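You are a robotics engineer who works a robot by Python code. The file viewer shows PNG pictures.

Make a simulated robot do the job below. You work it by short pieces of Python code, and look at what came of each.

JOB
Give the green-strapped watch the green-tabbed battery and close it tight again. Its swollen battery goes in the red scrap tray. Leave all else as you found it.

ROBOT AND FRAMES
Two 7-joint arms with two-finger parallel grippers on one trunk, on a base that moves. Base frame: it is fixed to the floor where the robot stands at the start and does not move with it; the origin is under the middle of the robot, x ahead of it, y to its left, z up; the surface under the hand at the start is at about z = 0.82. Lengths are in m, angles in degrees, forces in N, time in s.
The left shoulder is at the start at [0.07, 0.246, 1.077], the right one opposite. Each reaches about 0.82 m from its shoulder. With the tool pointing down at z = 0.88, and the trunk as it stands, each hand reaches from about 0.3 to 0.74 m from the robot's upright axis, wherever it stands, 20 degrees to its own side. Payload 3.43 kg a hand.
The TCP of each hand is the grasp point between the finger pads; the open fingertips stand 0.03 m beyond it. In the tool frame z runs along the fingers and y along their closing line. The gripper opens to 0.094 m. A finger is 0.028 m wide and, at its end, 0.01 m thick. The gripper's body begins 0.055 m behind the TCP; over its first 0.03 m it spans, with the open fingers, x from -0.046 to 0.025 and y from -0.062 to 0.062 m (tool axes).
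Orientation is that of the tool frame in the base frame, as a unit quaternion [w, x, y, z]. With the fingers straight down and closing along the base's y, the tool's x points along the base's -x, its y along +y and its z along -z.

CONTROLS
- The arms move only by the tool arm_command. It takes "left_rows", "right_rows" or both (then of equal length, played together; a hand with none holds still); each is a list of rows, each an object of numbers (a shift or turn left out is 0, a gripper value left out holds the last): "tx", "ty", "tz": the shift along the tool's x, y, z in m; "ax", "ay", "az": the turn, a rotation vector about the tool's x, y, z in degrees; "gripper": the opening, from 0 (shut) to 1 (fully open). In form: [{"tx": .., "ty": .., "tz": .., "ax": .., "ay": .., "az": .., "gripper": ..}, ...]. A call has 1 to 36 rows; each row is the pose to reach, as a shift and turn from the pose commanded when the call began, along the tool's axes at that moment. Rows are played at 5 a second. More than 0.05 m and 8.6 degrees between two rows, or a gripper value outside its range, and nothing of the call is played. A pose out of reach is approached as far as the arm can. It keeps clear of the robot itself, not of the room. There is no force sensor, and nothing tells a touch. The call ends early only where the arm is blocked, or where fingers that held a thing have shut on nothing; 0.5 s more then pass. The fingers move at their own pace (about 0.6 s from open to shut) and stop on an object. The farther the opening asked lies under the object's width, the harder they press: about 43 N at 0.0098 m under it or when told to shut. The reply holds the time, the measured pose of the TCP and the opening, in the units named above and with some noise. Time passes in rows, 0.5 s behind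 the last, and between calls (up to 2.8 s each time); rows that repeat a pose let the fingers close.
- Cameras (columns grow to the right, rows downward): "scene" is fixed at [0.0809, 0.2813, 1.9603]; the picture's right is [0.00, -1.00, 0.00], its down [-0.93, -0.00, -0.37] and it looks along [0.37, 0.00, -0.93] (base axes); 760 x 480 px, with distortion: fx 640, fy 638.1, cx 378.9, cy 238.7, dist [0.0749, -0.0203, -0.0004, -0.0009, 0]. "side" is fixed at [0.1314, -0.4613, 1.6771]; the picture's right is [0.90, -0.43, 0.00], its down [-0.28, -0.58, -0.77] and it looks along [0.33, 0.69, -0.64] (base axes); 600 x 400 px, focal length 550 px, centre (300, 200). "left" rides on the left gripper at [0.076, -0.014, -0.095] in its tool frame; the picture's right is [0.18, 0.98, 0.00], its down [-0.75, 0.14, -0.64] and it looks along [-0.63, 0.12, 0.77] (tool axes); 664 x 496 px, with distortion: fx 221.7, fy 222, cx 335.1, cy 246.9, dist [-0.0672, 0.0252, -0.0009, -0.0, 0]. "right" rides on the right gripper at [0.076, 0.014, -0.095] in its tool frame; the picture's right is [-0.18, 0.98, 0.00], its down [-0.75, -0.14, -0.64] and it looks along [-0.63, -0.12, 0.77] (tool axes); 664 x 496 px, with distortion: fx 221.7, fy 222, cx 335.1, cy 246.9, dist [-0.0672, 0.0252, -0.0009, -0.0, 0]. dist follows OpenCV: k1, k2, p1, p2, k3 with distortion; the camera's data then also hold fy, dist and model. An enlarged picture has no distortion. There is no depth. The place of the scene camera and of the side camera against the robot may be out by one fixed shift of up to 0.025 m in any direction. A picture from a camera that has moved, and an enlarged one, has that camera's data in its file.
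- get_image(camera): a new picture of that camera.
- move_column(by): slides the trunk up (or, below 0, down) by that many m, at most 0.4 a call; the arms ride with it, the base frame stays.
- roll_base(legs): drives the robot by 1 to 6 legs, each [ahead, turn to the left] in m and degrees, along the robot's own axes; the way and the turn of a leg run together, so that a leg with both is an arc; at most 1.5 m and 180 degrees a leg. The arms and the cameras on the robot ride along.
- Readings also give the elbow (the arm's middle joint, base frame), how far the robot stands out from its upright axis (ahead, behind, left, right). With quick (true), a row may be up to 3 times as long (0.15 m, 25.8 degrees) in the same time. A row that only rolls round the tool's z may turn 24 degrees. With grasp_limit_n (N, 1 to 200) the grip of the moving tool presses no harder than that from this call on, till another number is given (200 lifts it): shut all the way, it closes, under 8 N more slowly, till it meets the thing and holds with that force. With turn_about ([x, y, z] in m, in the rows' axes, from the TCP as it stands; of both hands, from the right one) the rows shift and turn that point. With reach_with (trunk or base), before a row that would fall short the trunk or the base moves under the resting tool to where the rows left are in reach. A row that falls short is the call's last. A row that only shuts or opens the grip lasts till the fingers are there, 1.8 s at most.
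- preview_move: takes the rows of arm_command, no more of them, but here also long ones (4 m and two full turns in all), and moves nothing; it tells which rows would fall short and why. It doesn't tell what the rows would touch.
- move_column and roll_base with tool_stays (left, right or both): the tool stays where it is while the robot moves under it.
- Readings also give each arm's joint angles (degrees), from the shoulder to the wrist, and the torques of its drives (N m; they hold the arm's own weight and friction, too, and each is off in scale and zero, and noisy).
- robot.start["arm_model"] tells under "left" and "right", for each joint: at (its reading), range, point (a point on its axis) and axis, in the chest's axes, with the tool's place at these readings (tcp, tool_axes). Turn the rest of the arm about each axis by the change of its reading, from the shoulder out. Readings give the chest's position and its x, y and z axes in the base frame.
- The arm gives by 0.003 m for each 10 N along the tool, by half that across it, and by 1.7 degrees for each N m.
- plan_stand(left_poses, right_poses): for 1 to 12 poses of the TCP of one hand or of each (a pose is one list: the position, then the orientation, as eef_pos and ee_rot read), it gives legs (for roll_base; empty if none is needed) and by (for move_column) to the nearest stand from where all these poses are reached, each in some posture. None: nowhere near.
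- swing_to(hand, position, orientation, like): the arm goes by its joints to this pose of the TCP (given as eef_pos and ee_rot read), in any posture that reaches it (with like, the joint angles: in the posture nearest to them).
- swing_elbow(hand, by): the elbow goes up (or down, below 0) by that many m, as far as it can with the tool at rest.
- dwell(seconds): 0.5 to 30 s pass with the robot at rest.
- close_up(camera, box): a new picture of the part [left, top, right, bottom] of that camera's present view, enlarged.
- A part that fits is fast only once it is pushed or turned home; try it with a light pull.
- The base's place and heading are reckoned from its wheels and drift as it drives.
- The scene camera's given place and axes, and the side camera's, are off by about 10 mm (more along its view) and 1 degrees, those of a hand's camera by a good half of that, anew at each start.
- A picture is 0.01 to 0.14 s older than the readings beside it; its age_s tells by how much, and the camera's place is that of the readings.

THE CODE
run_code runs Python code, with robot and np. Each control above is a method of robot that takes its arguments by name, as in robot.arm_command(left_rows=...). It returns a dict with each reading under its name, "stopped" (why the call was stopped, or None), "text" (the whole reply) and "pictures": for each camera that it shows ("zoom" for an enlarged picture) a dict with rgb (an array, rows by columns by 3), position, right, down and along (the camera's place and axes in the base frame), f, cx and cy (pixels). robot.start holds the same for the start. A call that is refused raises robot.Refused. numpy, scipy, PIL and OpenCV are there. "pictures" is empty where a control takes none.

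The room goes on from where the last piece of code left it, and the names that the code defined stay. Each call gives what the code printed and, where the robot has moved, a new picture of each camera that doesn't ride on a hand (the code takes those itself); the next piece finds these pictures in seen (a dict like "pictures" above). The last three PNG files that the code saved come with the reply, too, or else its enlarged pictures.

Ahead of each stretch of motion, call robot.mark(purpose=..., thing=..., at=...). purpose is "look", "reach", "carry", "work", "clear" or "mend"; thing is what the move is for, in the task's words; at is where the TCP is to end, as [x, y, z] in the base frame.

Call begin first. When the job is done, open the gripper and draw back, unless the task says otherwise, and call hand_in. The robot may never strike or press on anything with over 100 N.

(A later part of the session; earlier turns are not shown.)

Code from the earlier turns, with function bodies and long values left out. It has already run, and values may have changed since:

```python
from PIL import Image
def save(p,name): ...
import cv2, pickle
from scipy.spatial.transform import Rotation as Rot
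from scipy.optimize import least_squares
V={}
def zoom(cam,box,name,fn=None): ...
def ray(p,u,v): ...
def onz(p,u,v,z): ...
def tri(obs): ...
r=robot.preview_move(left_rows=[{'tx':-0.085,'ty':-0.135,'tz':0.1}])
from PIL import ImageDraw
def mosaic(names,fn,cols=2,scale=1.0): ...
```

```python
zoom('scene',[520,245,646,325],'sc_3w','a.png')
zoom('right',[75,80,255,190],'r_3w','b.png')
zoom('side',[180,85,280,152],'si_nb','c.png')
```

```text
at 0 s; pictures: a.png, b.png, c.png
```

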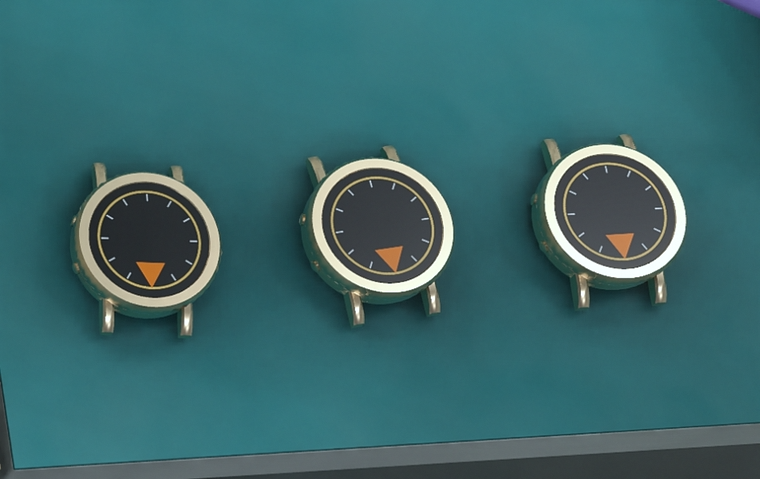

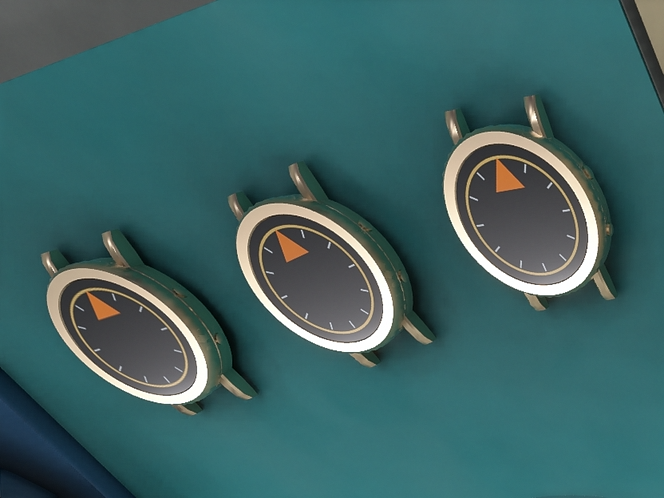

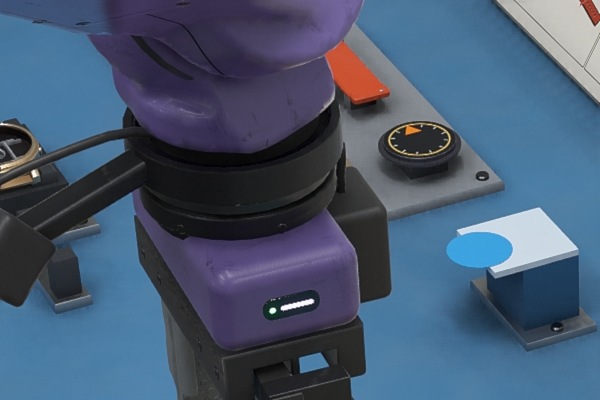

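```python
from scipy import ndimage as ndi
np.set_printoptions(precision=4,suppress=True,linewidth=160)
def blob(n,u,v,mode='dark',rad=40):
    im=V[n]['rgb'].astype(float);H,W=im.shape[:2]
    x0,x1,y0,y1=max(0,int(u-rad)),min(W,int(u+rad)),max(0,int(v-rad)),min(H,int(v+rad))
    s=im[y0:y1,x0:x1]
    if mode=='dark': g=-s.mean(2)
    elif mode=='orange': g=s[...,0]-0.6*s[...,1]-0.4*s[...,2]
    elif mode=='green': g=s[...,1]-0.5*s[...,0]-0.5*s[...,2]
    elif mode=='light': g=s.min(2)
    g=ndi.gaussian_filter(g,0.7)
    cu,cv_=int(u)-x0,int(v)-y0
    fg=np.median(g[max(0,cv_-3):cv_+4,max(0,cu-3):cu+4]); bg=np.median(g)
    m=g>(fg+bg)/2; m=ndi.binary_fill_holes(m); 
    if mode=='dark': m=ndi.binary_opening(m,iterations=2)
    lab,k=ndi.label(m); l=lab[cv_,cu]
    if l==0: return u,v,0
    yy,xx=np.nonzero(lab==l); return xx.mean()+x0,yy.mean()+y0,len(xx)
def orth(M):
    U,_,Vt=np.linalg.svd(M);return U@Vt
RD=np.diag([-1.,1,-1])
MOUNT={'left':(np.array([0.076,-0.0143,-0.095]),orth(np.array([[0.1848,0.9828,0],[-0.7537,0.1415,-0.6418],[-0.6306,0.1188,0.7669]]).T)),
       'right':(np.array([0.076,0.0143,-0.095]),orth(np.array([[-0.1848,0.9828,0],[-0.7537,-0.1415,-0.6418],[-0.6306,-0.1188,0.7669]]).T))}
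def given(p): return np.array(p['position'],float),orth(np.array([p['right'],p['down'],p['along']],float).T)
FIX={'scene':given(V['sc_w']),'side':given(V['si_w'])}
STOP={'L0':(np.array([0.3902,0.4378,0.9953]),RD.copy()),'R0':(np.array([0.488,0.0888,1.0017]),RD.copy())}
for n,p in V.items(): p['stop']={'left':'L0','right':'R0'}.get(p['cam'])
OBS=[]  # (point, view, u, v, sigma) ; point = name or (stop, toolfeature[,gap])
def add(pt,n,u,v,mode=None,s=1.0,rad=30):
    if mode:
        a,b,k=blob(n,u,v,mode,rad)
        if np.hypot(a-u,b-v)>3 or k==0: print('check',pt,n,(u,v),round(a,1),round(b,1),k); s=1.5
        else: u,v=a,b; s=0.5
    OBS.append((pt,n,u,v,s))
for pt,mode,l in [
 ('boltNR','dark',[('si_w',282,305),('r_w',148,209),('l_w',141,126),('r_w0',75,163)]),
 ('boltFR','dark',[('sc_w',402,188),('si_w',416,252),('r_w',106,440),('r_w0',24,452)]),
 ('boltNL','dark',[('si_w',182,166),('l_w',508,169),('l_f1',291,79)]),
 ('sboltR','dark',[('sc_b',347,180),('l_b',153,270),('r_b',161,396)]),
 ('sboltL','dark',[('sc_b',82,195),('l_b',443,294),('r_b',606,311),('si_b',216,95)]),
 ('nboltF','dark',[('nb1',621,69),('nb2',41,377),('si_nb',482,176)]),
 ('nboltN','dark',[('nb1',581,426),('nb2',340,96)]),
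 ('tri','orange',[('sc_w',251,247),('si_w',286,131),('r_w',425,294),('r_w0',422,269)]),
 ('ntri','orange',[('nb1',470,126),('nb2',255,385),('si_nb',412,130)]),
 ('w1','orange',[('sc_3w',151,271),('r_3w',506,180)]),
 ('w2','orange',[('sc_3w',390,256),('r_3w',290,248)]),
 ('w3','orange',[('sc_3w',621,242),('r_3w',102,309)]),
]:
    for n,u,v in l: add(pt,n,u,v,mode)
add('boltNR','sc_w',414.5,352,s=1.5); add('boltNL','r_w',509,104,s=2)
# tool features
for k,(u,v) in zip(['b-2','b-1','b1','b2'],[(66,351),(204,362),(493,385),(596,393)]): add(('L0',k),'l_f3',u,v)
for k,(u,v) in zip(['b-2','b-1','b1','b2'],[(50,370),(153,360),(441,333),(576,320)]): add(('R0',k),'r_f3',u,v)
for k,(u,v) in zip(['b-2','b-1','b1','b2'],[(535,240),(464,240),(294,240),(224,240)]): add(('R0',k),'sc_rf',u,v)
add(('R0','b2'),'si_b',330,307); add(('R0','b1'),'si_b',359,349)
add(('L0','t+-'),'l_f1',369,115,s=2); add(('L0','t--'),'l_f1',378,347,s=2); add(('L0','t++'),'l_f2',246,94,s=2); add(('L0','t-+'),'l_f2',152,285,s=2)
add(('R0','t+-'),'r_f1',359,106,s=2); add(('R0','t--'),'r_f1',459,306,s=2); add(('R0','t++'),'r_f2',210,129,s=2); add(('R0','t-+'),'r_f2',204,370,s=2)
add(('R0','t+-'),'sc_rf',488,339,s=2)
def toolpt(k,G,gap=0.094):
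    if k[0]=='b':
        i=int(k[1:]); return np.array([G[0],np.sign(i)*G[1+abs(i)],G[1]])
    sx=1 if k[1]=='+' else -1; sy=1 if k[2]=='+' else -1
    return np.array([sx*G[4],sy*(gap/2+G[5]),G[6]])
G0=np.array([0.025,-0.065,0.022,0.04,0.014,0.0,0.03]); GS=np.array([.005,.01,.01,.01,.001,.0005,.0004])
SOL={'cam':{c:np.zeros(6) for c in ['scene','side','left','right']},'stop':{},'pt':{},'G':G0.copy()}
def stoppose(s,S=None):
    S=S or SOL; p,R=STOP[s]; d=S['stop'].get(s,np.zeros(6)); return p+d[:3],Rot.from_rotvec(d[3:]).as_matrix()@R
def campose(cam,stop=None,S=None):
    S=S or SOL; d=S['cam'][cam]; dR=Rot.from_rotvec(d[3:]).as_matrix()
    if cam in FIX: p,R=FIX[cam]; return p+d[:3],R@dR
    p,R=stoppose(stop,S); m,M=MOUNT[cam]; return p+R@(m+d[:3]),R@M@dR
def proj(n,X,S=None):
    p=V[n]; o,R=campose(p['cam'],p['stop'],S); c=(np.asarray(X)-o)@R
    return np.stack([p['cx']+p['f']*c[...,0]/c[...,2],p['cy']+p['f']*c[...,1]/c[...,2]],-1)
def cray(n,u,v):
    p=V[n]; o,R=campose(p['cam'],p['stop']); d=R@np.array([(u-p['cx'])/p['f'],(v-p['cy'])/p['f'],1]); return o,d/np.linalg.norm(d)
def cz(n,u,v,z):
    o,d=cray(n,u,v); return o+d*(z-o[2])/d[2]
def ctri(obs):
    A=np.zeros((3,3));b=np.zeros(3);rs=[cray(*o) for o in obs]
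    for o,d in rs:
        M=np.eye(3)-np.outer(d,d);A+=M;b+=M@o
    X=np.linalg.solve(A,b)
    return X,np.array([1000*np.linalg.norm(np.cross(X-o,d)) for o,d in rs]).round(2)
SSIG={}
def BA(verbose=True):
    cams=list(SOL['cam']); stops=sorted({V[o[1]]['stop'] for o in OBS if V[o[1]]['stop']}|{o[0][0] for o in OBS if not isinstance(o[0],str)})
    names=sorted({o[0] for o in OBS if isinstance(o[0],str)})
    for k in names:
        if k not in SOL['pt']: SOL['pt'][k]=ctri([(o[1],o[2],o[3]) for o in OBS if o[0]==k])[0]
    x0=np.concatenate([SOL['cam'][c] for c in cams]+[SOL['stop'].get(s,np.zeros(6)) for s in stops]+[SOL['pt'][k] for k in names]+[SOL['G']])
    def un(x):
        S={'cam':{},'stop':{},'pt':{}};i=0
        for c in cams: S['cam'][c]=x[i:i+6];i+=6
        for s in stops: S['stop'][s]=x[i:i+6];i+=6
        for k in names: S['pt'][k]=x[i:i+3];i+=3
        S['G']=x[i:];return S
    def res(x):
        S=un(x);r=[];cp={};sp={s:stoppose(s,S) for s in stops}
        for pt,n,u,v,s in OBS:
            p=V[n];key=(p['cam'],p['stop'])
            if key not in cp: cp[key]=campose(*key,S)
            X=S['pt'][pt] if isinstance(pt,str) else sp[pt[0]][0]+sp[pt[0]][1]@toolpt(pt[1],S['G'],*pt[2:])
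            c=(X-cp[key][0])@cp[key][1]
            r+=[(p['cx']+p['f']*c[0]/c[2]-u)/s,(p['cy']+p['f']*c[1]/c[2]-v)/s]
        for c in cams:
            a,b=(0.009,0.012) if c in FIX else (0.004,0.007)
            r+=list(S['cam'][c][:3]/a)+list(S['cam'][c][3:]/b)
        for s in stops:
            a,b=SSIG.get(s,(0.0004,0.0015)); r+=list(S['stop'][s][:3]/a)+list(S['stop'][s][3:]/b)
        r+=list((S['G']-G0)/GS)
        P=S['pt']
        for a,b in [('boltNR','boltFR'),('boltNR','boltNL'),('sboltR','sboltL'),('nboltF','nboltN'),('w1','w3'),('sboltR','nboltN'),('boltNR','sboltL')]: r.append((P[a][2]-P[b][2])/(0.0002 if a[0]==b[0] else 0.001))
        return np.array(r)
    o=least_squares(res,x0,x_scale=0.001,loss='soft_l1',f_scale=2.0)
    S=un(o.x)
    for k in ['cam','stop','pt']: SOL[k].update(S[k])
    SOL['G']=S['G']
    sd=un(np.sqrt(np.diag(np.linalg.pinv(o.jac.T@o.jac))))
    r=o.fun[:2*len(OBS)].reshape(-1,2)
    print('rms',np.sqrt((r**2).mean()))
    for ob,e in zip(OBS,r):
        if np.hypot(*e)>3: print(' out',ob[:2],e*ob[4])
    if verbose:
        for c in cams: print(c,S['cam'][c][:3]*1000,np.degrees(S['cam'][c][3:]),'sd',sd['cam'][c][:3]*1000)
        for s in stops: print(s,S['stop'][s][:3]*1000,np.degrees(S['stop'][s][3:]))
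        for k in names: print(k,S['pt'][k],(sd['pt'][k]*1000).round(2))
        print(S['G'])
BA()
```

```text
rms 0.36021690539648993
scene [ 7.1479 -3.7675 -4.61  ] [-0.0634  0.2027  0.1183] sd [3.1581 1.9915 2.515 ]
side [ 1.1386  1.1321 -6.673 ] [-0.4819  0.217  -0.9142] sd [2.3422 1.5985 2.4377]
left [1.2916 0.3004 8.5092] [ 0.4341  0.4442 -0.1224] sd [0.5998 0.163  0.9124]
right [-4.1206  3.0927  5.218 ] [-0.3944  0.2343 -0.1604] sd [0.6225 0.1596 0.9084]
L0 [0.0351 0.0815 0.0399] [-0.0174  0.0056  0.0572]
R0 [-0.0505 -0.0764 -0.0186] [ 0.0334 -0.0069 -0.0421]
boltFR [0.5065 0.2599 0.8253] [0.77 0.38 1.1 ]
boltNL [0.4477 0.3342 0.8254] [0.72 0.39 1.08]
boltNR [0.4526 0.2565 0.8253] [0.71 0.38 1.08]
nboltF [0.6269 0.8351 0.8251] [1.13 1.18 1.25]
nboltN [0.5192 0.8283 0.8251] [1.02 1.16 1.23]
ntri [0.6028 0.8673 0.8391] [1.12 1.22 1.27]
sboltL [0.6125 0.4989 0.8251] [0.9  0.63 1.19]
sboltR [0.6179 0.4132 0.8251] [0.88 0.52 1.19]
tri [0.4765 0.3066 0.8564] [0.69 0.41 1.07]
w1 [ 0.4324 -0.0254  0.8338] [0.78 0.8  1.41]
w2 [ 0.4371 -0.0993  0.8339] [0.83 1.07 1.44]
w3 [ 0.4415 -0.1704  0.8339] [0.89 1.29 1.4 ]
[ 0.0242 -0.0637  0.0216  0.0393  0.0139  0.0006  0.0299]
at 0 s; pictures: none, as the robot has not moved
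```

```python
def circ(c,r,z=None,n=120):
    a=np.linspace(0,2*np.pi,n); return np.c_[c[0]+r*np.cos(a),c[1]+r*np.sin(a),np.full(n,c[2] if z is None else z)]
def over(n,curves,box=None,k=2,gain=1.0,dots=True):
    im=Image.fromarray(np.clip(255*(V[n]['rgb']/255.)**(1/gain),0,255).astype('uint8'))
    if box is None: box=(0,0,im.width,im.height)
    im=im.crop(box); im=im.resize((int(im.width*k),int(im.height*k)),Image.BICUBIC); d=ImageDraw.Draw(im)
    cols=['red','cyan','yellow','magenta','white','orange','lime','blue']
    for i,c in enumerate(curves):
        q=(proj(n,np.atleast_2d(c))+0.5-np.array(box[:2]))*k-0.5
        for x,y in q: d.ellipse([x-0.8,y-0.8,x+0.8,y+0.8],fill=cols[i%8])
    return im
def plane_pts(n,uv,z):
    p=V[n]; o,R=campose(p['cam'],p['stop']); d=np.c_[(uv[:,0]-p['cx'])/p['f'],(uv[:,1]-p['cy'])/p['f'],np.ones(len(uv))]@R.T
    return o+d*((z-o[2])/d[:,2])[:,None]
def greenring(n,c0,z):
    im=V[n]['rgb'].astype(float); g=im[...,1]-0.5*im[...,0]-0.5*im[...,2]
    yy,xx=np.nonzero((g>30)&(im[...,1]>im[...,0]+25)); P=plane_pts(n,np.c_[xx,yy],z); m=np.hypot(*(P[:,:2]-c0[:2]).T)<0.019; P=P[m]
    o=least_squares(lambda x:np.hypot(*(P[:,:2]-x[:2]).T)-x[2],[c0[0],c0[1],0.015],loss='soft_l1',f_scale=0.0005); return o.x,len(P),o.fun.std()
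for n in ['sc_w','si_w','r_w','r_w0','l_w']: print(n,greenring(n,np.array([0.477,0.2965]),0.8564))
print('postNR top outer corner',ctri([('si_w',277,235),('r_w',233,225),('l_w',151,196)]))
print('block top NR corner',ctri([('si_w',274,258),('r_w',220,207),('l_w',141,167)]))
print('white mark on strap',ctri([('si_w',346.5,201),('r_w',234,360),('sc_w',361,230)]))
print('plate NR top corner',ctri([('si_w',275,328),('r_w',122,185),('l_w',103,93),('sc_w',437,372)]))
print('plate NR bot corner',ctri([('si_w',275,336),('r_w',111,185),('l_w',110,81)]))
C=np.r_[greenring('sc_w',np.array([0.477,0.2965]),0.8564)[0][:2],0.8564]
cs=[circ(C,0.018),circ(C,0.022,0.856),circ(C,0.023,0.851),circ(C,0.022,0.843)]
over('si_w',cs,(200,70,420,260),4,1.3).save('a.png');over('r_w0',cs,(150,80,560,450),2.2,1.3).save('b.png');over('l_w',cs,(130,160,450,400),3,1.3).save('c.png')
```

```text
sc_w (array([0.4771, 0.2971, 0.0147]), 927, np.float64(0.000285368539432515))
si_w (array([0.4771, 0.2972, 0.0147]), 660, np.float64(0.000372015583752171))
r_w (array([0.4771, 0.2971, 0.0147]), 2009, np.float64(0.00028534189031345706))
r_w0 (array([0.4771, 0.2972, 0.0147]), 3008, np.float64(0.0002726692653473787))
l_w (array([0.4771, 0.2971, 0.0147]), 1081, np.float64(0.0002691653131220134))
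postNR top outer corner (array([0.4567, 0.2677, 0.8459]), array([1.8 , 2.03, 0.51]))
block top NR corner (array([0.4533, 0.2644, 0.8412]), array([0.16, 0.21, 0.2 ]))
white mark on strap (array([0.4848, 0.273 , 0.8485]), array([0.15, 0.32, 0.22]))
plate NR top corner (array([0.4468, 0.2494, 0.8239]), array([0.37, 0.35, 0.25, 0.12]))
plate NR bot corner (array([0.4464, 0.249 , 0.8199]), array([0.13, 0.38, 0.43]))
at 0 s; pictures: a.png, b.png, c.png
```

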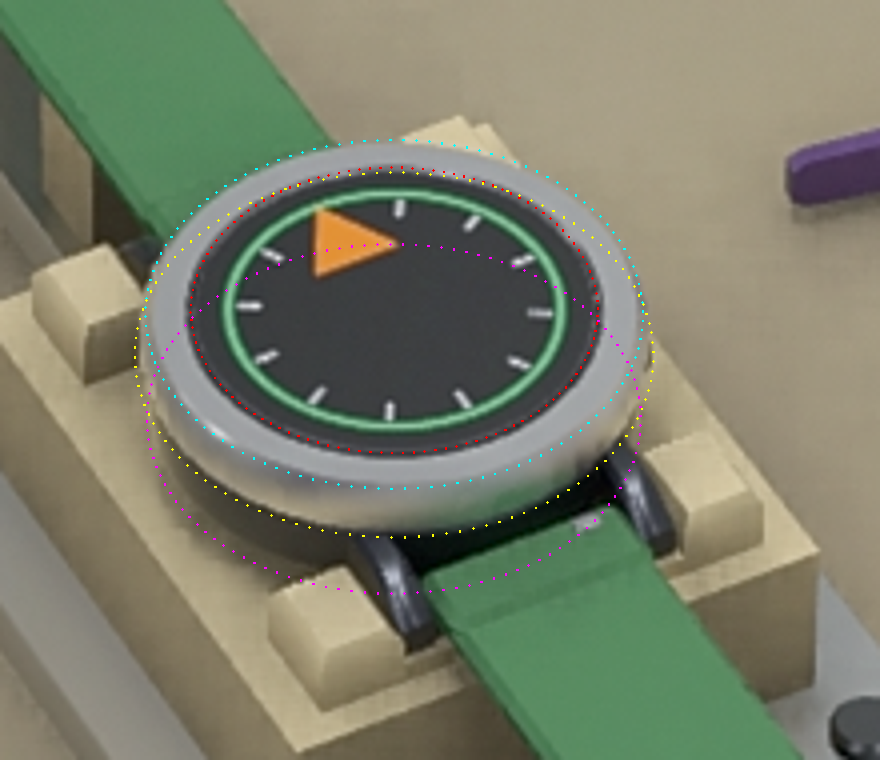

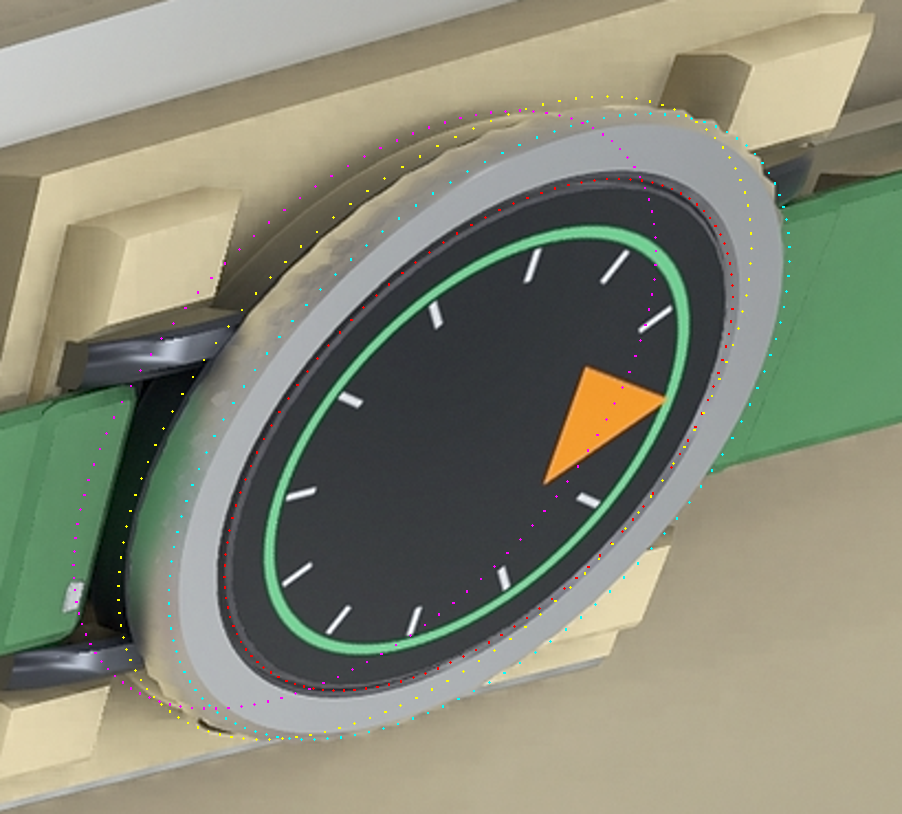

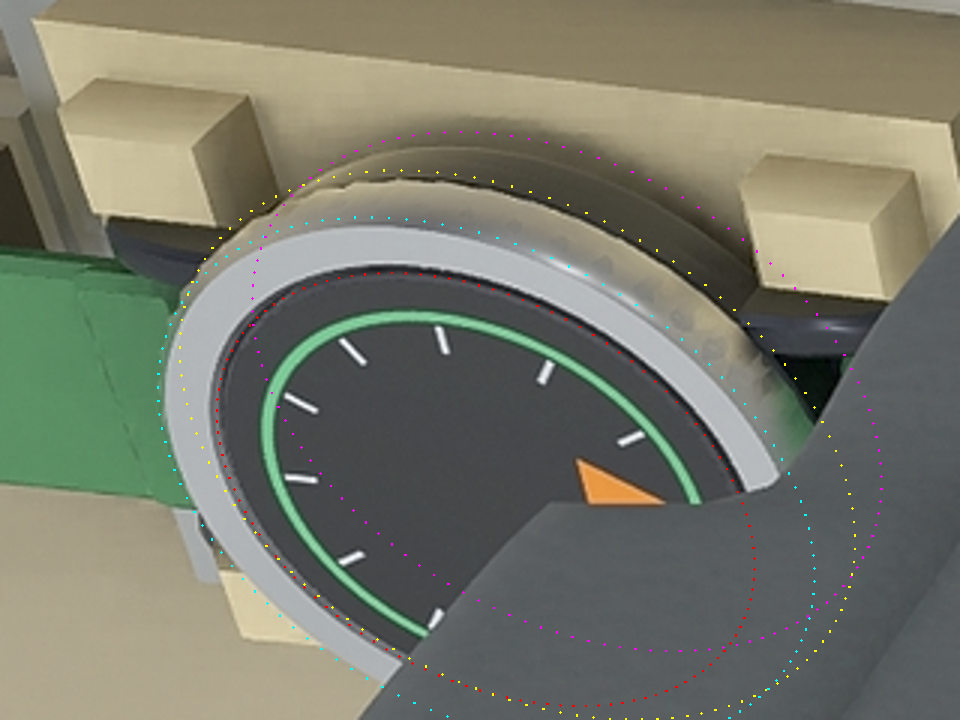

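```python
AM=robot.start['arm_model']['left']
def fk(q):
    R=np.eye(3);t=np.zeros(3);el=None
    for i in range(7):
        a=np.array(AM['axis'][i]);a/=np.linalg.norm(a);p=np.array(AM['point'][i])
        if i==3: el=R@p+t
        Ri=Rot.from_rotvec(a*np.radians(q[i]-AM['at'][i])).as_matrix()
        t=R@(p-Ri@p)+t;R=R@Ri
    return R@np.array(AM['tcp'])+t,R@orth(np.array(AM['tool_axes']).T),el
CH=np.array(robot.start['chest position'])
def ik(p,R,q0):
    q=np.array(q0,float)
    for it in range(60):
        def f(q):
            a,B,_=fk(q);return np.r_[(a+CH-p),0.3*Rot.from_matrix(B@R.T).as_rotvec()]
        e=f(q);J=np.array([(f(q+0.01*np.eye(7)[i])-e)/0.01 for i in range(7)]).T
        d=-np.linalg.pinv(J)@e; q+=d*min(1,5/np.abs(d).max())
        if np.abs(d).max()<1e-3:break
    return q
def RY(yaw,tilt=0):
    return Rot.from_euler('z',yaw,degrees=True).as_matrix()@RD@Rot.from_euler('y',tilt,degrees=True).as_matrix()
q=AM['at']
for p in [(0.4771,0.2971,0.882),(0.55,0.36,0.85),(0.6,0.43,0.865),(0.65,0.16,0.87)]:
    q=ik(np.array(p),RY(0),q);print(p,q.round(0),fk(q)[2]+CH)
for nm,(u,v) in {'edgeL':(221,343),'edgeR':(518,323),'cardL':(263,163),'cardR':(474,158)}.items(): print(nm,onz(seen['scene'],u,v,0.82))
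print('tweezers',cz('sc_b',606,430,0.823),cz('sc_b',641,76,0.822),cz('sc_b',669,79,0.822))
print('tab',ctri([('sc_b',286,250),('l_b',219,240),('r_b',388,281)]))
print('post',ctri([('sc_b',137,230),('l_b',388,272),('si_b',200,116)]))
CMD=[np.array([0.3902,0.4378,0.9953]),RD.copy()]; LOG=[]
def mkrows(path):
    rows=[]
    for p,R,g in path:
        t=CMD[1].T@(np.array(p)-CMD[0]); a=np.degrees(Rot.from_matrix(CMD[1].T@R).as_rotvec())
        row=dict(tx=float(t[0]),ty=float(t[1]),tz=float(t[2]),ax=float(a[0]),ay=float(a[1]),az=float(a[2]))
        if g is not None: row['gripper']=float(np.clip(g/0.094,0,1))
        rows.append(row)
    return rows
def quatR(q): return Rot.from_quat([q[1],q[2],q[3],q[0]]).as_matrix()
def report(r):
    R=quatR(r['left_ee_rot'])
    print('stopped',r['stopped'],'t',r['clock'],'cmd',CMD[0],'err mm',((np.array(r['left_eef_pos'])-CMD[0])*1000).round(1),'deg',np.degrees(Rot.from_matrix(R@CMD[1].T).as_rotvec()).round(2),'gap',r['left_finger_gap'])
    print('  q',r['left_joint angles'],'tau',r['left_joint torques'],'chest',r['chest position'],'right',r['right_eef_pos'])
def play(path,**kw):
    r=robot.arm_command(left_rows=mkrows(path),**kw)
    CMD[0]=np.array(path[-1][0],float);CMD[1]=path[-1][1].copy(); LOG.append((CMD[0].copy(),CMD[1].copy(),{k:v for k,v in r.items() if k!='pictures'}))
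    global CUR; CUR='L%d'%len(LOG); STOP[CUR]=(CMD[0].copy(),CMD[1].copy()); SSIG[CUR]=(0.0006,0.003)
    report(r)
    if r['stopped']: print(r['text'])
    return r
CUR='L0'; RCUR='R0'
def zoom(cam,box,name,fn=None):
    r=robot.close_up(camera=cam,box=[float(b) for b in box]); p=r['pictures']['zoom']; p['cam']=cam; p['stop']={'left':CUR,'right':RCUR}.get(cam); V[name]=p
    if fn: save(p,fn)
    return p
INTR={'scene':(640,638.1,378.9,238.7,[0.0749,-0.0203,-0.0004,-0.0009,0],760,480),'side':(550,550,300,200,[0]*5,600,400),'left':(221.7,222,335.1,246.9,[-0.0672,0.0252,-0.0009,0,0],664,496)};INTR['right']=INTR['left']
def look(cam,X,name,k=6,fn=None):
    o,R=campose(cam,{'left':CUR,'right':RCUR}.get(cam)); c=(np.array(X)-o)@R; fx,fy,cx,cy,d,W,H=INTR[cam]
    u,v=cv2.projectPoints(c[None],np.zeros(3),np.zeros(3),np.array([[fx,0,cx],[0,fy,cy],[0,0,1.]]),np.array(d,float))[0][0,0]
    w,h=W/k/2,H/k/2; u=np.clip(u,w,W-w);v=np.clip(v,h,H-h)
    return zoom(cam,[u-w,v-h,u+w,v+h],name,fn)
from scipy.interpolate import PchipInterpolator
def flow(wps,vmax=0.03,wmax=7.5,nmin=3):
    # wps: rows of x,y,z,yaw,tilt,gap(nan = hold); one smooth eased path through them
    W=np.array(wps,float); d=np.maximum(np.linalg.norm(np.diff(W[:,:3],axis=0),axis=1)/vmax,np.linalg.norm(np.diff(W[:,3:5],axis=0),axis=1)/wmax); d=np.maximum(d,1e-3)**0.7
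    s=np.r_[0,np.cumsum(d)]/d.sum(); hold=np.isnan(W[:,5]).any(); f=PchipInterpolator(s,np.nan_to_num(W))
    for n in range(nmin,80):
        t=np.linspace(0,1,n+1); a=0.25; e=np.where(t<a,t*t/(2*a),np.where(t>1-a,1-a-(1-t)**2/(2*a),t-a/2))/(1-a); P=f(e)
        if np.linalg.norm(np.diff(P[:,:3],axis=0),axis=1).max()<=vmax*1.15 and np.linalg.norm(np.diff(P[:,3:5],axis=0),axis=1).max()<=wmax*1.12: break
    return [(p[:3],RY(p[3],p[4]),None if hold else p[5]) for p in P[1:]]
N=np.nan; WC=np.array([0.4771,0.2971]); WY=3.6
path=flow([[*CMD[0],0,0,0.094],[0.47,0.31,0.925,-75,0,0.068],[*WC,0.897,WY-90,0,0.062]]); print(len(path))
print(robot.preview_move(left_rows=mkrows(path))['text'])
```

```text
(0.4771, 0.2971, 0.882) [145. -17. -19. 109.  50. -53. -20.] [0.2545 0.1695 1.2886]
(0.55, 0.36, 0.85) [128.  -7. -26.  87.  48. -59. -18.] [0.3133 0.2229 1.2347]
(0.6, 0.43, 0.865) [119.   4. -29.  64.  47. -72. -12.] [0.3342 0.2789 1.1939]
(0.65, 0.16, 0.87) [115. -20. -20.  52.  51. -79.  19.] [0.3319 0.1578 1.1674]
edgeL [0.3327 0.5646 0.82  ]
edgeR [0.3706 0.0297 0.82  ]
cardL [0.6982 0.5154 0.82  ]
cardR [0.7111 0.0916 0.82  ]
tweezers [0.5313 0.3275 0.823 ] [0.6572 0.318  0.822 ] [0.6561 0.3087 0.822 ]
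tab (array([0.5871, 0.4302, 0.8379]), array([0.13, 0.12, 0.02]))
post (array([0.5956, 0.4788, 0.8344]), array([0.14, 0.05, 0.1 ]))
18
every row is in reach
at 0 s; pictures: scene, side
```

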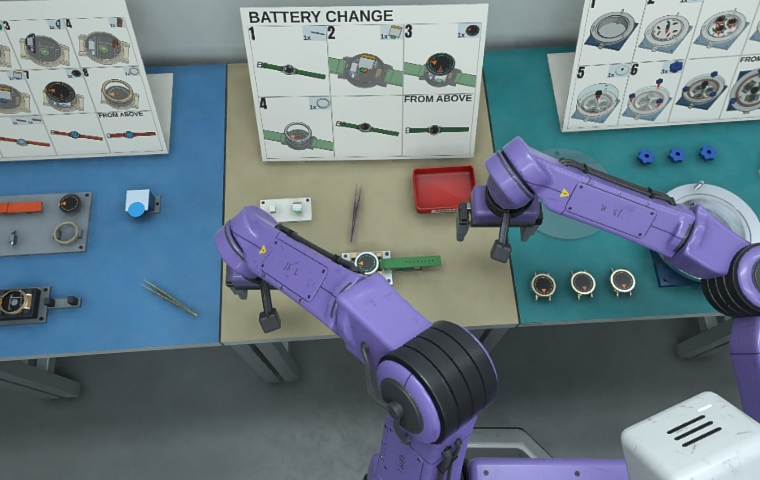

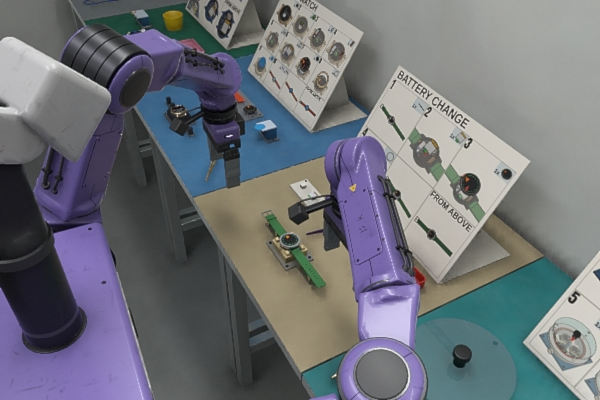

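```python
robot.mark(purpose='reach',thing='bezel ring of the green-strapped watch',at=[0.4771,0.2971,0.8817])
r=play(path)
W3=np.r_[WC,0.853]
look('left',W3,'l1_w',4,'a.png'); look('side',W3+[0,0,0.02],'s1_w',6,'b.png'); look('right',W3+[0,0,0.005],'r1_w',4,'c.png')
```

```text
stopped None t 4.2 cmd [0.4771 0.2971 0.897 ] err mm [-0.4  0.5 -0.7] deg [ 0.16  0.01 -0.11] gap 0.0641
  q [150.7, -1.7, -9.3, 109.4, 21.7, -49.1, -87.5] tau [11.63, -0.24, -1.24, -5.7, -0.04, -0.03, 0.05] chest [-0.0003, -0.0001, 1.0776] right [0.4876, 0.0887, 1.0017]
at 4 s; pictures: scene, side, a.png, b.png, c.png
```

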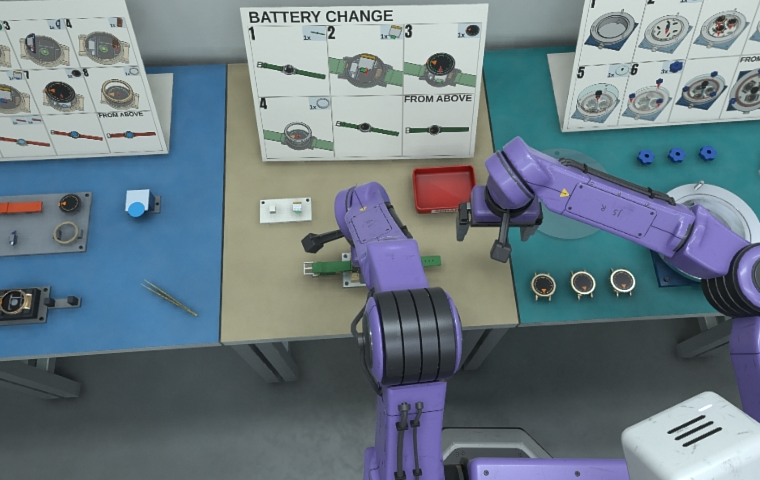

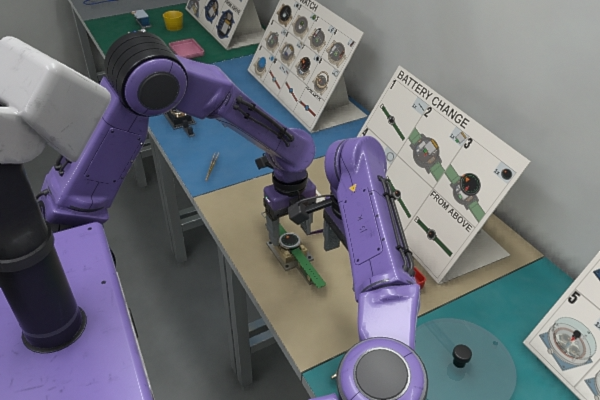

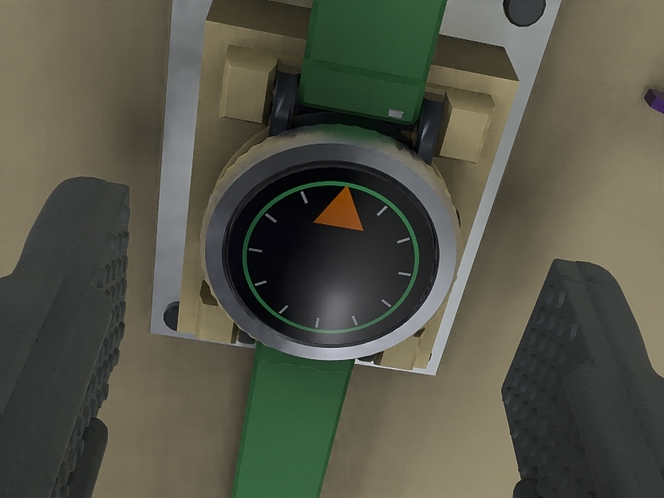

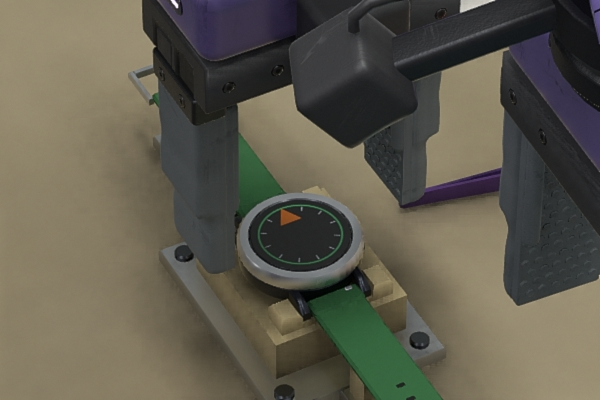

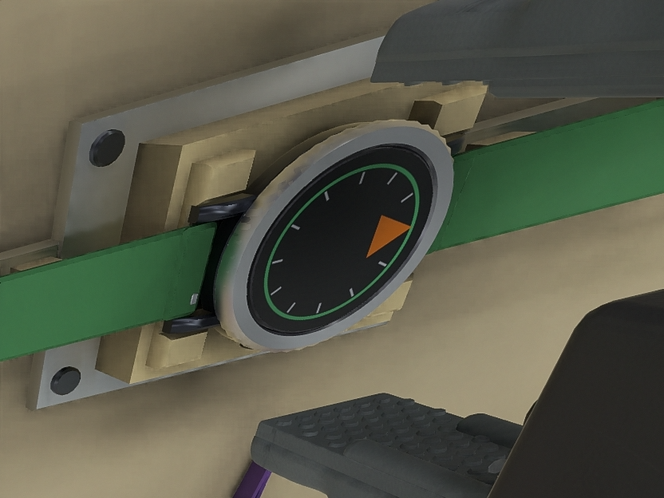

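```python
def crop(n,u,v,rad=50,k=3,marks=(),gain=1.3,label=''):
    im=Image.fromarray(np.clip(255*(V[n]['rgb']/255.)**(1/gain),0,255).astype('uint8')); b=(int(u)-rad,int(v)-rad,int(u)+rad,int(v)+rad)
    im=im.crop(b).resize((2*rad*k,2*rad*k),Image.BICUBIC); d=ImageDraw.Draw(im)
    for (a,c),col in zip(marks,['red','cyan','yellow']):
        x,y=(a-b[0]+.5)*k,(c-b[1]+.5)*k; d.line([x-4,y,x+4,y],fill=col);d.line([x,y-4,x,y+4],fill=col)
    d.text((2,2),label+' %d,%d'%b[:2],fill='white'); return im
SOL['pt']['boltFL']=SOL['pt']['boltFR']+SOL['pt']['boltNL']-SOL['pt']['boltNR']
add('boltFL','sc_w',155,203,'dark')
def survey(names,cam='left',fn='a.png',k=4):
    ims=[];found={}
    for nm in names:
        n='%s_%s_%s'%(CUR,cam,nm); look(cam,SOL['pt'][nm],n,k); u,v=proj(n,SOL['pt'][nm])
        H,W=V[n]['rgb'].shape[:2]
        if not(10<u<W-10 and 10<v<H-10): continue
        a,b,c=blob(n,u,v,'orange' if nm[0] in 'tw' or nm=='ntri' else 'dark',45); found[nm]=(n,a,b); print(nm,round(a-u,1),round(b-v,1),c)
        ims.append(crop(n,u,v,50,2,[(u,v),(a,b)],label=nm))
    mosaic(ims,fn,4); return found
F=survey(['boltNL','boltFL','boltNR','sboltR','sboltL','tri','w1','w2','nboltN'])
p,R=stoppose(CUR); ims=[]
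look('right',p+[0,0,-0.03],'r1_f',3)
for n in ['l1_w','r1_f','s1_w']:
    for k in ['t++','t-+','t+-','t--']:
        u,v=proj(n,p+R@toolpt(k,SOL['G'],0.0641)); ims.append(crop(n,u,v,25,5,[(u,v)],1.6,n+k)); print(n,k,round(u,1),round(v,1))
mosaic(ims,'b.png',4)
```

```text
boltNL 0.2 2.3 1592
boltFL -2.5 1.1 1409
boltNR 0.0 0.0 0
sboltR -9.9 2.5 2064
tri -1.8 -0.6 1090
w1 -0.4 -0.5 1
w2 -4.5 3.5 123
l1_w t++ 554.8 257.0
l1_w t-+ 500.2 391.4
l1_w t+- 129.7 184.4
l1_w t-- 123.1 335.1
r1_f t++ 372.6 350.7
r1_f t-+ 277.5 372.9
r1_f t+- 479.7 86.0
r1_f t-- 358.8 120.2
s1_w t++ 362.7 158.2
s1_w t-+ 400.9 206.1
s1_w t+- 199.0 217.8
s1_w t-- 235.2 267.8
at 4 s; pictures: a.png, b.png
```

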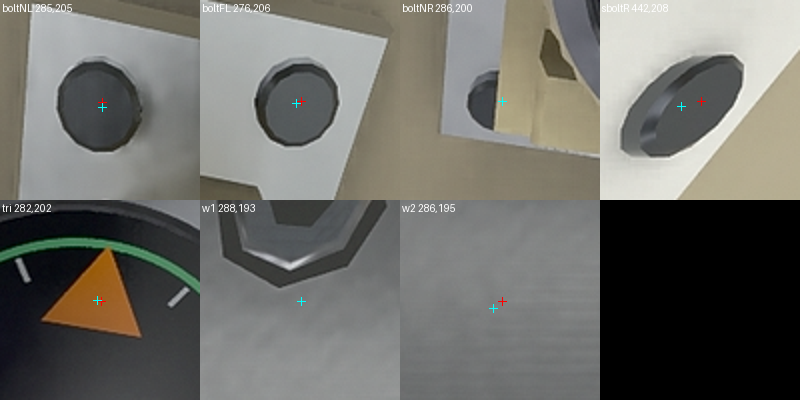

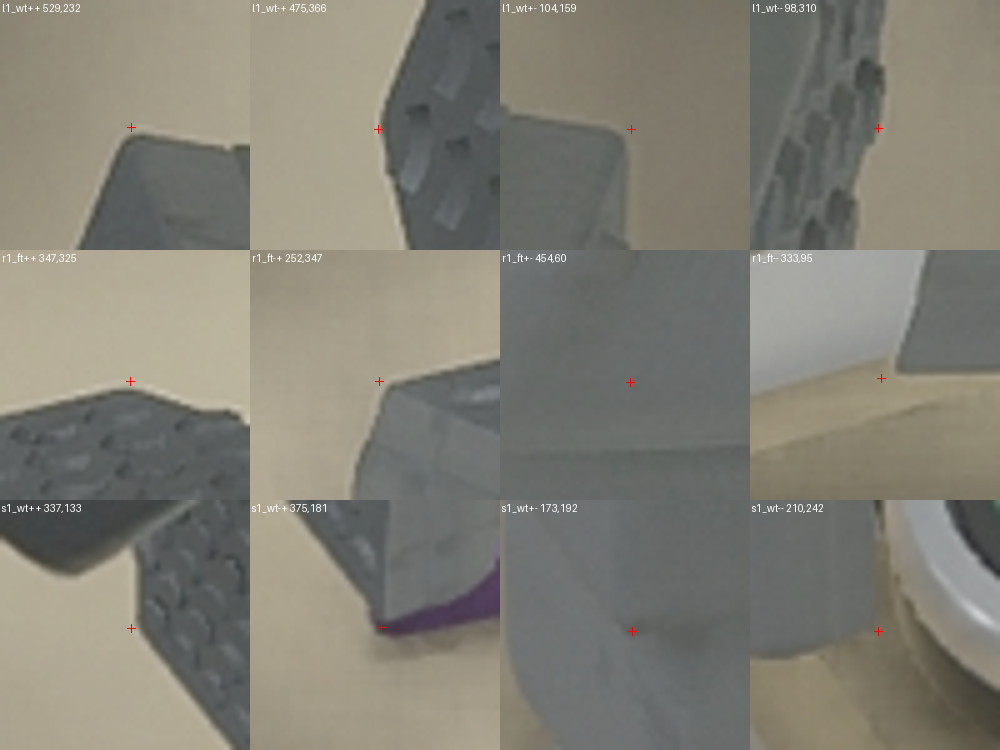

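```python
for nm in ['boltNL','boltFL','sboltR','tri']: OBS.append((nm,*F[nm],0.7))
g=0.0641
add((CUR,'t++',g),'l1_w',554.5,257.8,s=1.5); add((CUR,'t-+',g),'l1_w',500.3,389.5,s=2); add((CUR,'t+-',g),'l1_w',129,185,s=1.5)
add((CUR,'t++',g),'r1_f',372.5,352,s=1.5); add((CUR,'t-+',g),'r1_f',279.3,373.5,s=1); add((CUR,'t--',g),'r1_f',361.5,119,s=1)
add((CUR,'t++',g),'s1_w',364,157,s=1.5); add((CUR,'t-+',g),'s1_w',401.5,205.5,s=1)
BA()
zt=SOL['pt']['tri'][2]
for n in ['sc_w','si_w','r_w','l_w','l1_w']: print(n,greenring(n,np.array([0.477,0.2965]),zt))
print(stoppose(CUR)[0])
C=np.r_[greenring('l1_w',WC,zt)[0][:2],zt]
look('left',W3,'l1_w6',6)
cs=[circ(C,0.018),circ(C,0.0215,zt),circ(C,0.0225,zt-0.005)]
over('l1_w6',cs,(100,30,580,450),2,1.5).save('a.png')
```

```text
rms 0.38369348045906837
scene [ 6.6296 -3.4495 -3.8068] [-0.0605  0.2182  0.0968] sd [2.3848 1.8752 2.1794]
side [ 0.9614  0.8139 -6.2668] [-0.4806  0.2073 -0.9412] sd [1.9888 1.5169 2.2058]
left [1.4869 0.2722 8.0131] [ 0.4708  0.46   -0.1282] sd [0.3363 0.152  0.506 ]
right [-3.9031  3.0893  4.7611] [-0.3917  0.2509 -0.1656] sd [0.3574 0.1566 0.513 ]
L0 [ 0.0541  0.1052 -0.0307] [-0.022   0.0012  0.0649]
L1 [-0.0951  0.1503  0.5758] [ 0.0544  0.0313 -0.0532]
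R0 [-0.0261 -0.1692 -0.1858] [ 0.0139 -0.0197 -0.0347]
boltFL [0.5011 0.3377 0.826 ] [0.45 0.37 0.98]
boltFR [0.5063 0.2599 0.8255] [0.41 0.34 0.63]
boltNL [0.4475 0.3342 0.8255] [0.38 0.33 0.62]
boltNR [0.4524 0.2564 0.8255] [0.37 0.33 0.62]
nboltF [0.6265 0.8354 0.8252] [0.85 1.08 0.89]
nboltN [0.5188 0.8285 0.8253] [0.77 1.06 0.87]
ntri [0.6024 0.8675 0.8392] [0.85 1.13 0.92]
sboltL [0.6123 0.4991 0.8252] [0.55 0.55 0.73]
sboltR [0.6177 0.4133 0.8253] [0.51 0.46 0.72]
tri [0.4762 0.3066 0.8565] [0.34 0.33 0.6 ]
w1 [ 0.4323 -0.0257  0.8338] [0.54 0.77 1.22]
w2 [ 0.437  -0.0996  0.8339] [0.61 1.02 1.25]
w3 [ 0.4415 -0.1708  0.8339] [0.67 1.22 1.2 ]
[ 0.0244 -0.0641  0.0216  0.0393  0.0139  0.0008  0.0299]
sc_w (array([0.4769, 0.2971, 0.0147]), 927, np.float64(0.00028556208963257534))
si_w (array([0.4769, 0.2972, 0.0147]), 660, np.float64(0.0003721609503463979))
r_w (array([0.4769, 0.2971, 0.0147]), 2009, np.float64(0.000285469506458504))
l_w (array([0.477 , 0.297 , 0.0147]), 1081, np.float64(0.0002693379843459593))
l1_w (array([0.4768, 0.297 , 0.0147]), 1342, np.float64(0.0001692660438168025))
[0.477  0.2973 0.8976]
at 4 s; pictures: a.png
```

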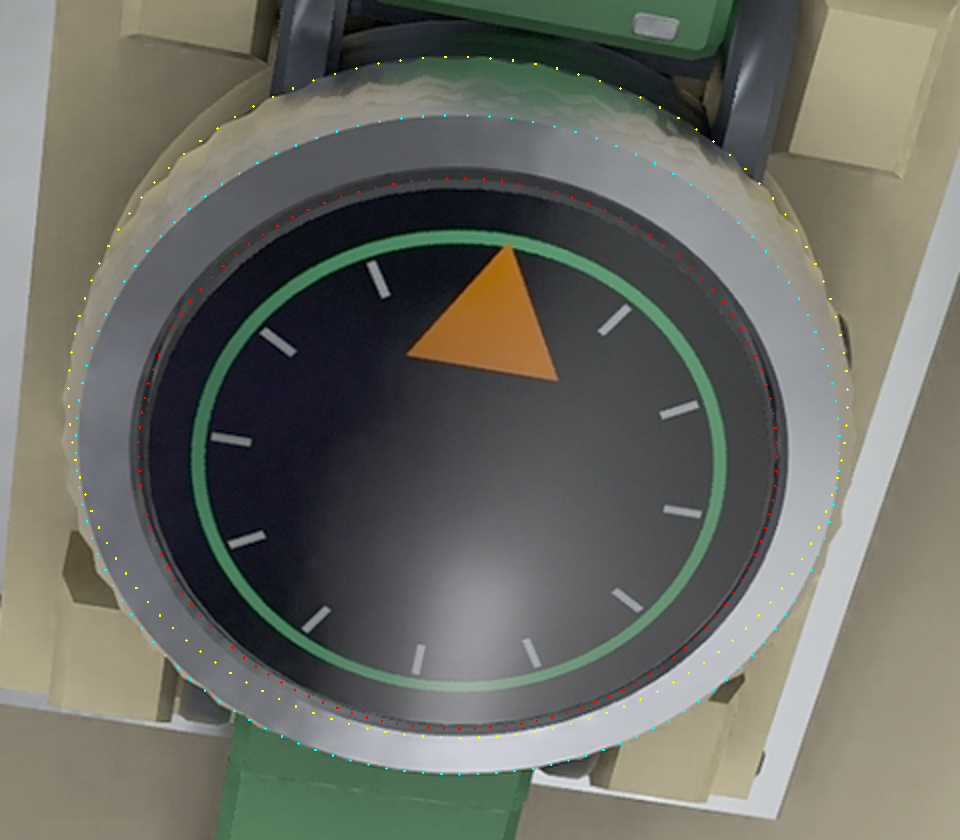

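```python
WC=np.array([0.4768,0.2970]); Y0=WY-90
PG=np.array([0.4769,0.2969,0.8812])
path=flow([[*CMD[0],Y0,0,0.062],[*PG,Y0,0,0.054]],vmax=0.006)+[(PG,RY(Y0),0.0)]
r=play(path,grasp_limit_n=40)
look('left',W3,'l2_w',4,'a.png'); look('side',W3+[0,0,0.02],'s2_w',6,'b.png'); look('right',W3+[0,0,0.005],'r2_w',4,'c.png')
```

```text
stopped None t 6.2 cmd [0.4769 0.2969 0.8812] err mm [0.3 0.6 0.4] deg [ 0.08  0.08 -0.11] gap 0.0431
  q [148.6, -1.2, -9.0, 109.4, 21.0, -46.6, -88.2] tau [12.22, -0.31, -1.0, -5.12, 0.01, 0.04, 0.04] chest [-0.0003, 0.0, 1.0776] right [0.4876, 0.0887, 1.0017]
at 6 s; pictures: scene, side, a.png, b.png, c.png
```

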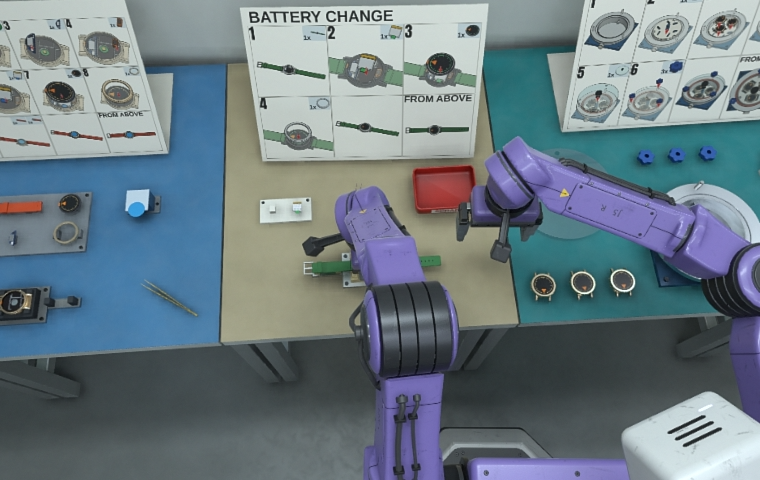

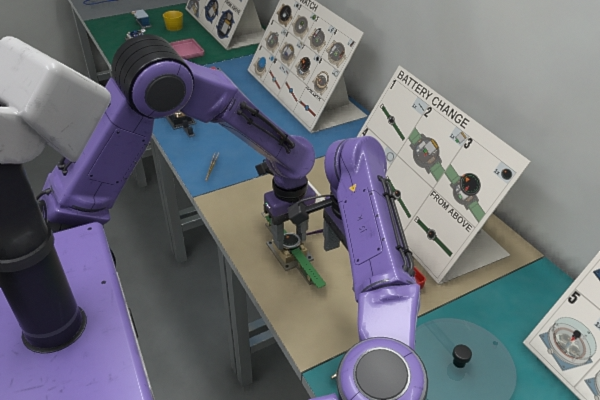

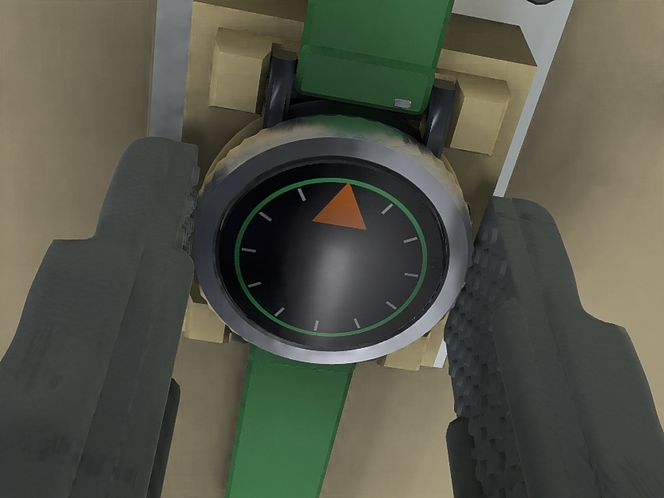

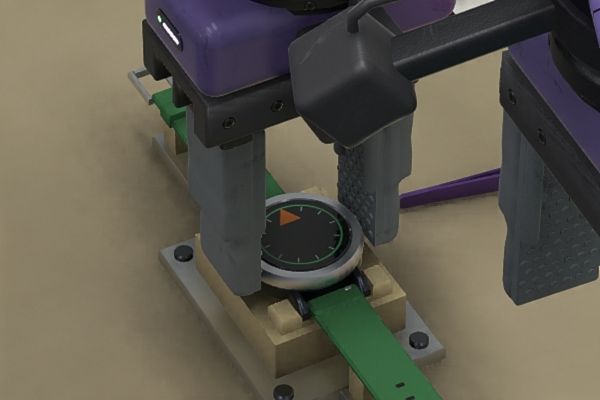

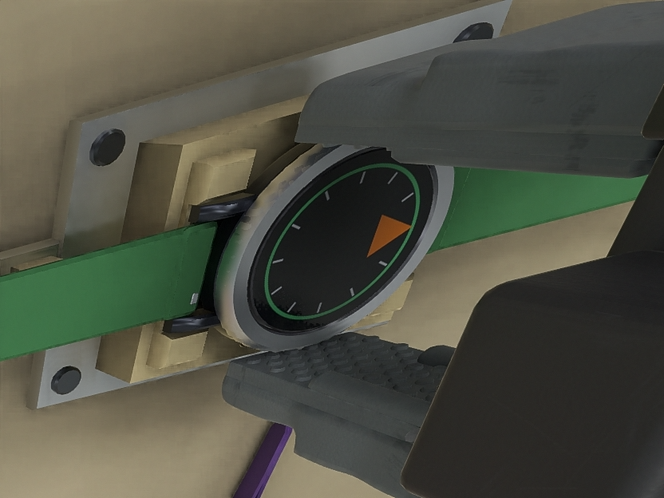

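```python
look('left',W3,'l2_6',6); look('right',W3,'r2_6',6)
robot.mark(purpose='work',thing='unscrew the bezel ring',at=PG.tolist())
r=play([(PG,RY(Y0+a),None) for a in [3,9,17,25,33,40,45]])
look('left',W3,'l3_6',6); look('side',W3+[0,0,0.02],'s3_w',6,'c.png'); look('right',W3,'r3_6',6)
mosaic(['l2_6','l3_6'],'a.png');mosaic(['r2_6','r3_6'],'b.png')
```

```text
stopped None t 8.0 cmd [0.4769 0.2969 0.8812] err mm [0.2 0.6 0.5] deg [-0.11  0.04 -0.18] gap 0.0431
  q [146.9, -9.7, -14.3, 109.4, 36.9, -49.3, -53.8] tau [11.49, -0.37, -2.21, -5.44, 0.21, 0.03, 0.16] chest [-0.0003, -0.0001, 1.0768] right [0.4876, 0.0887, 1.0018]
at 8 s; pictures: scene, side, c.png, a.png, b.png
```

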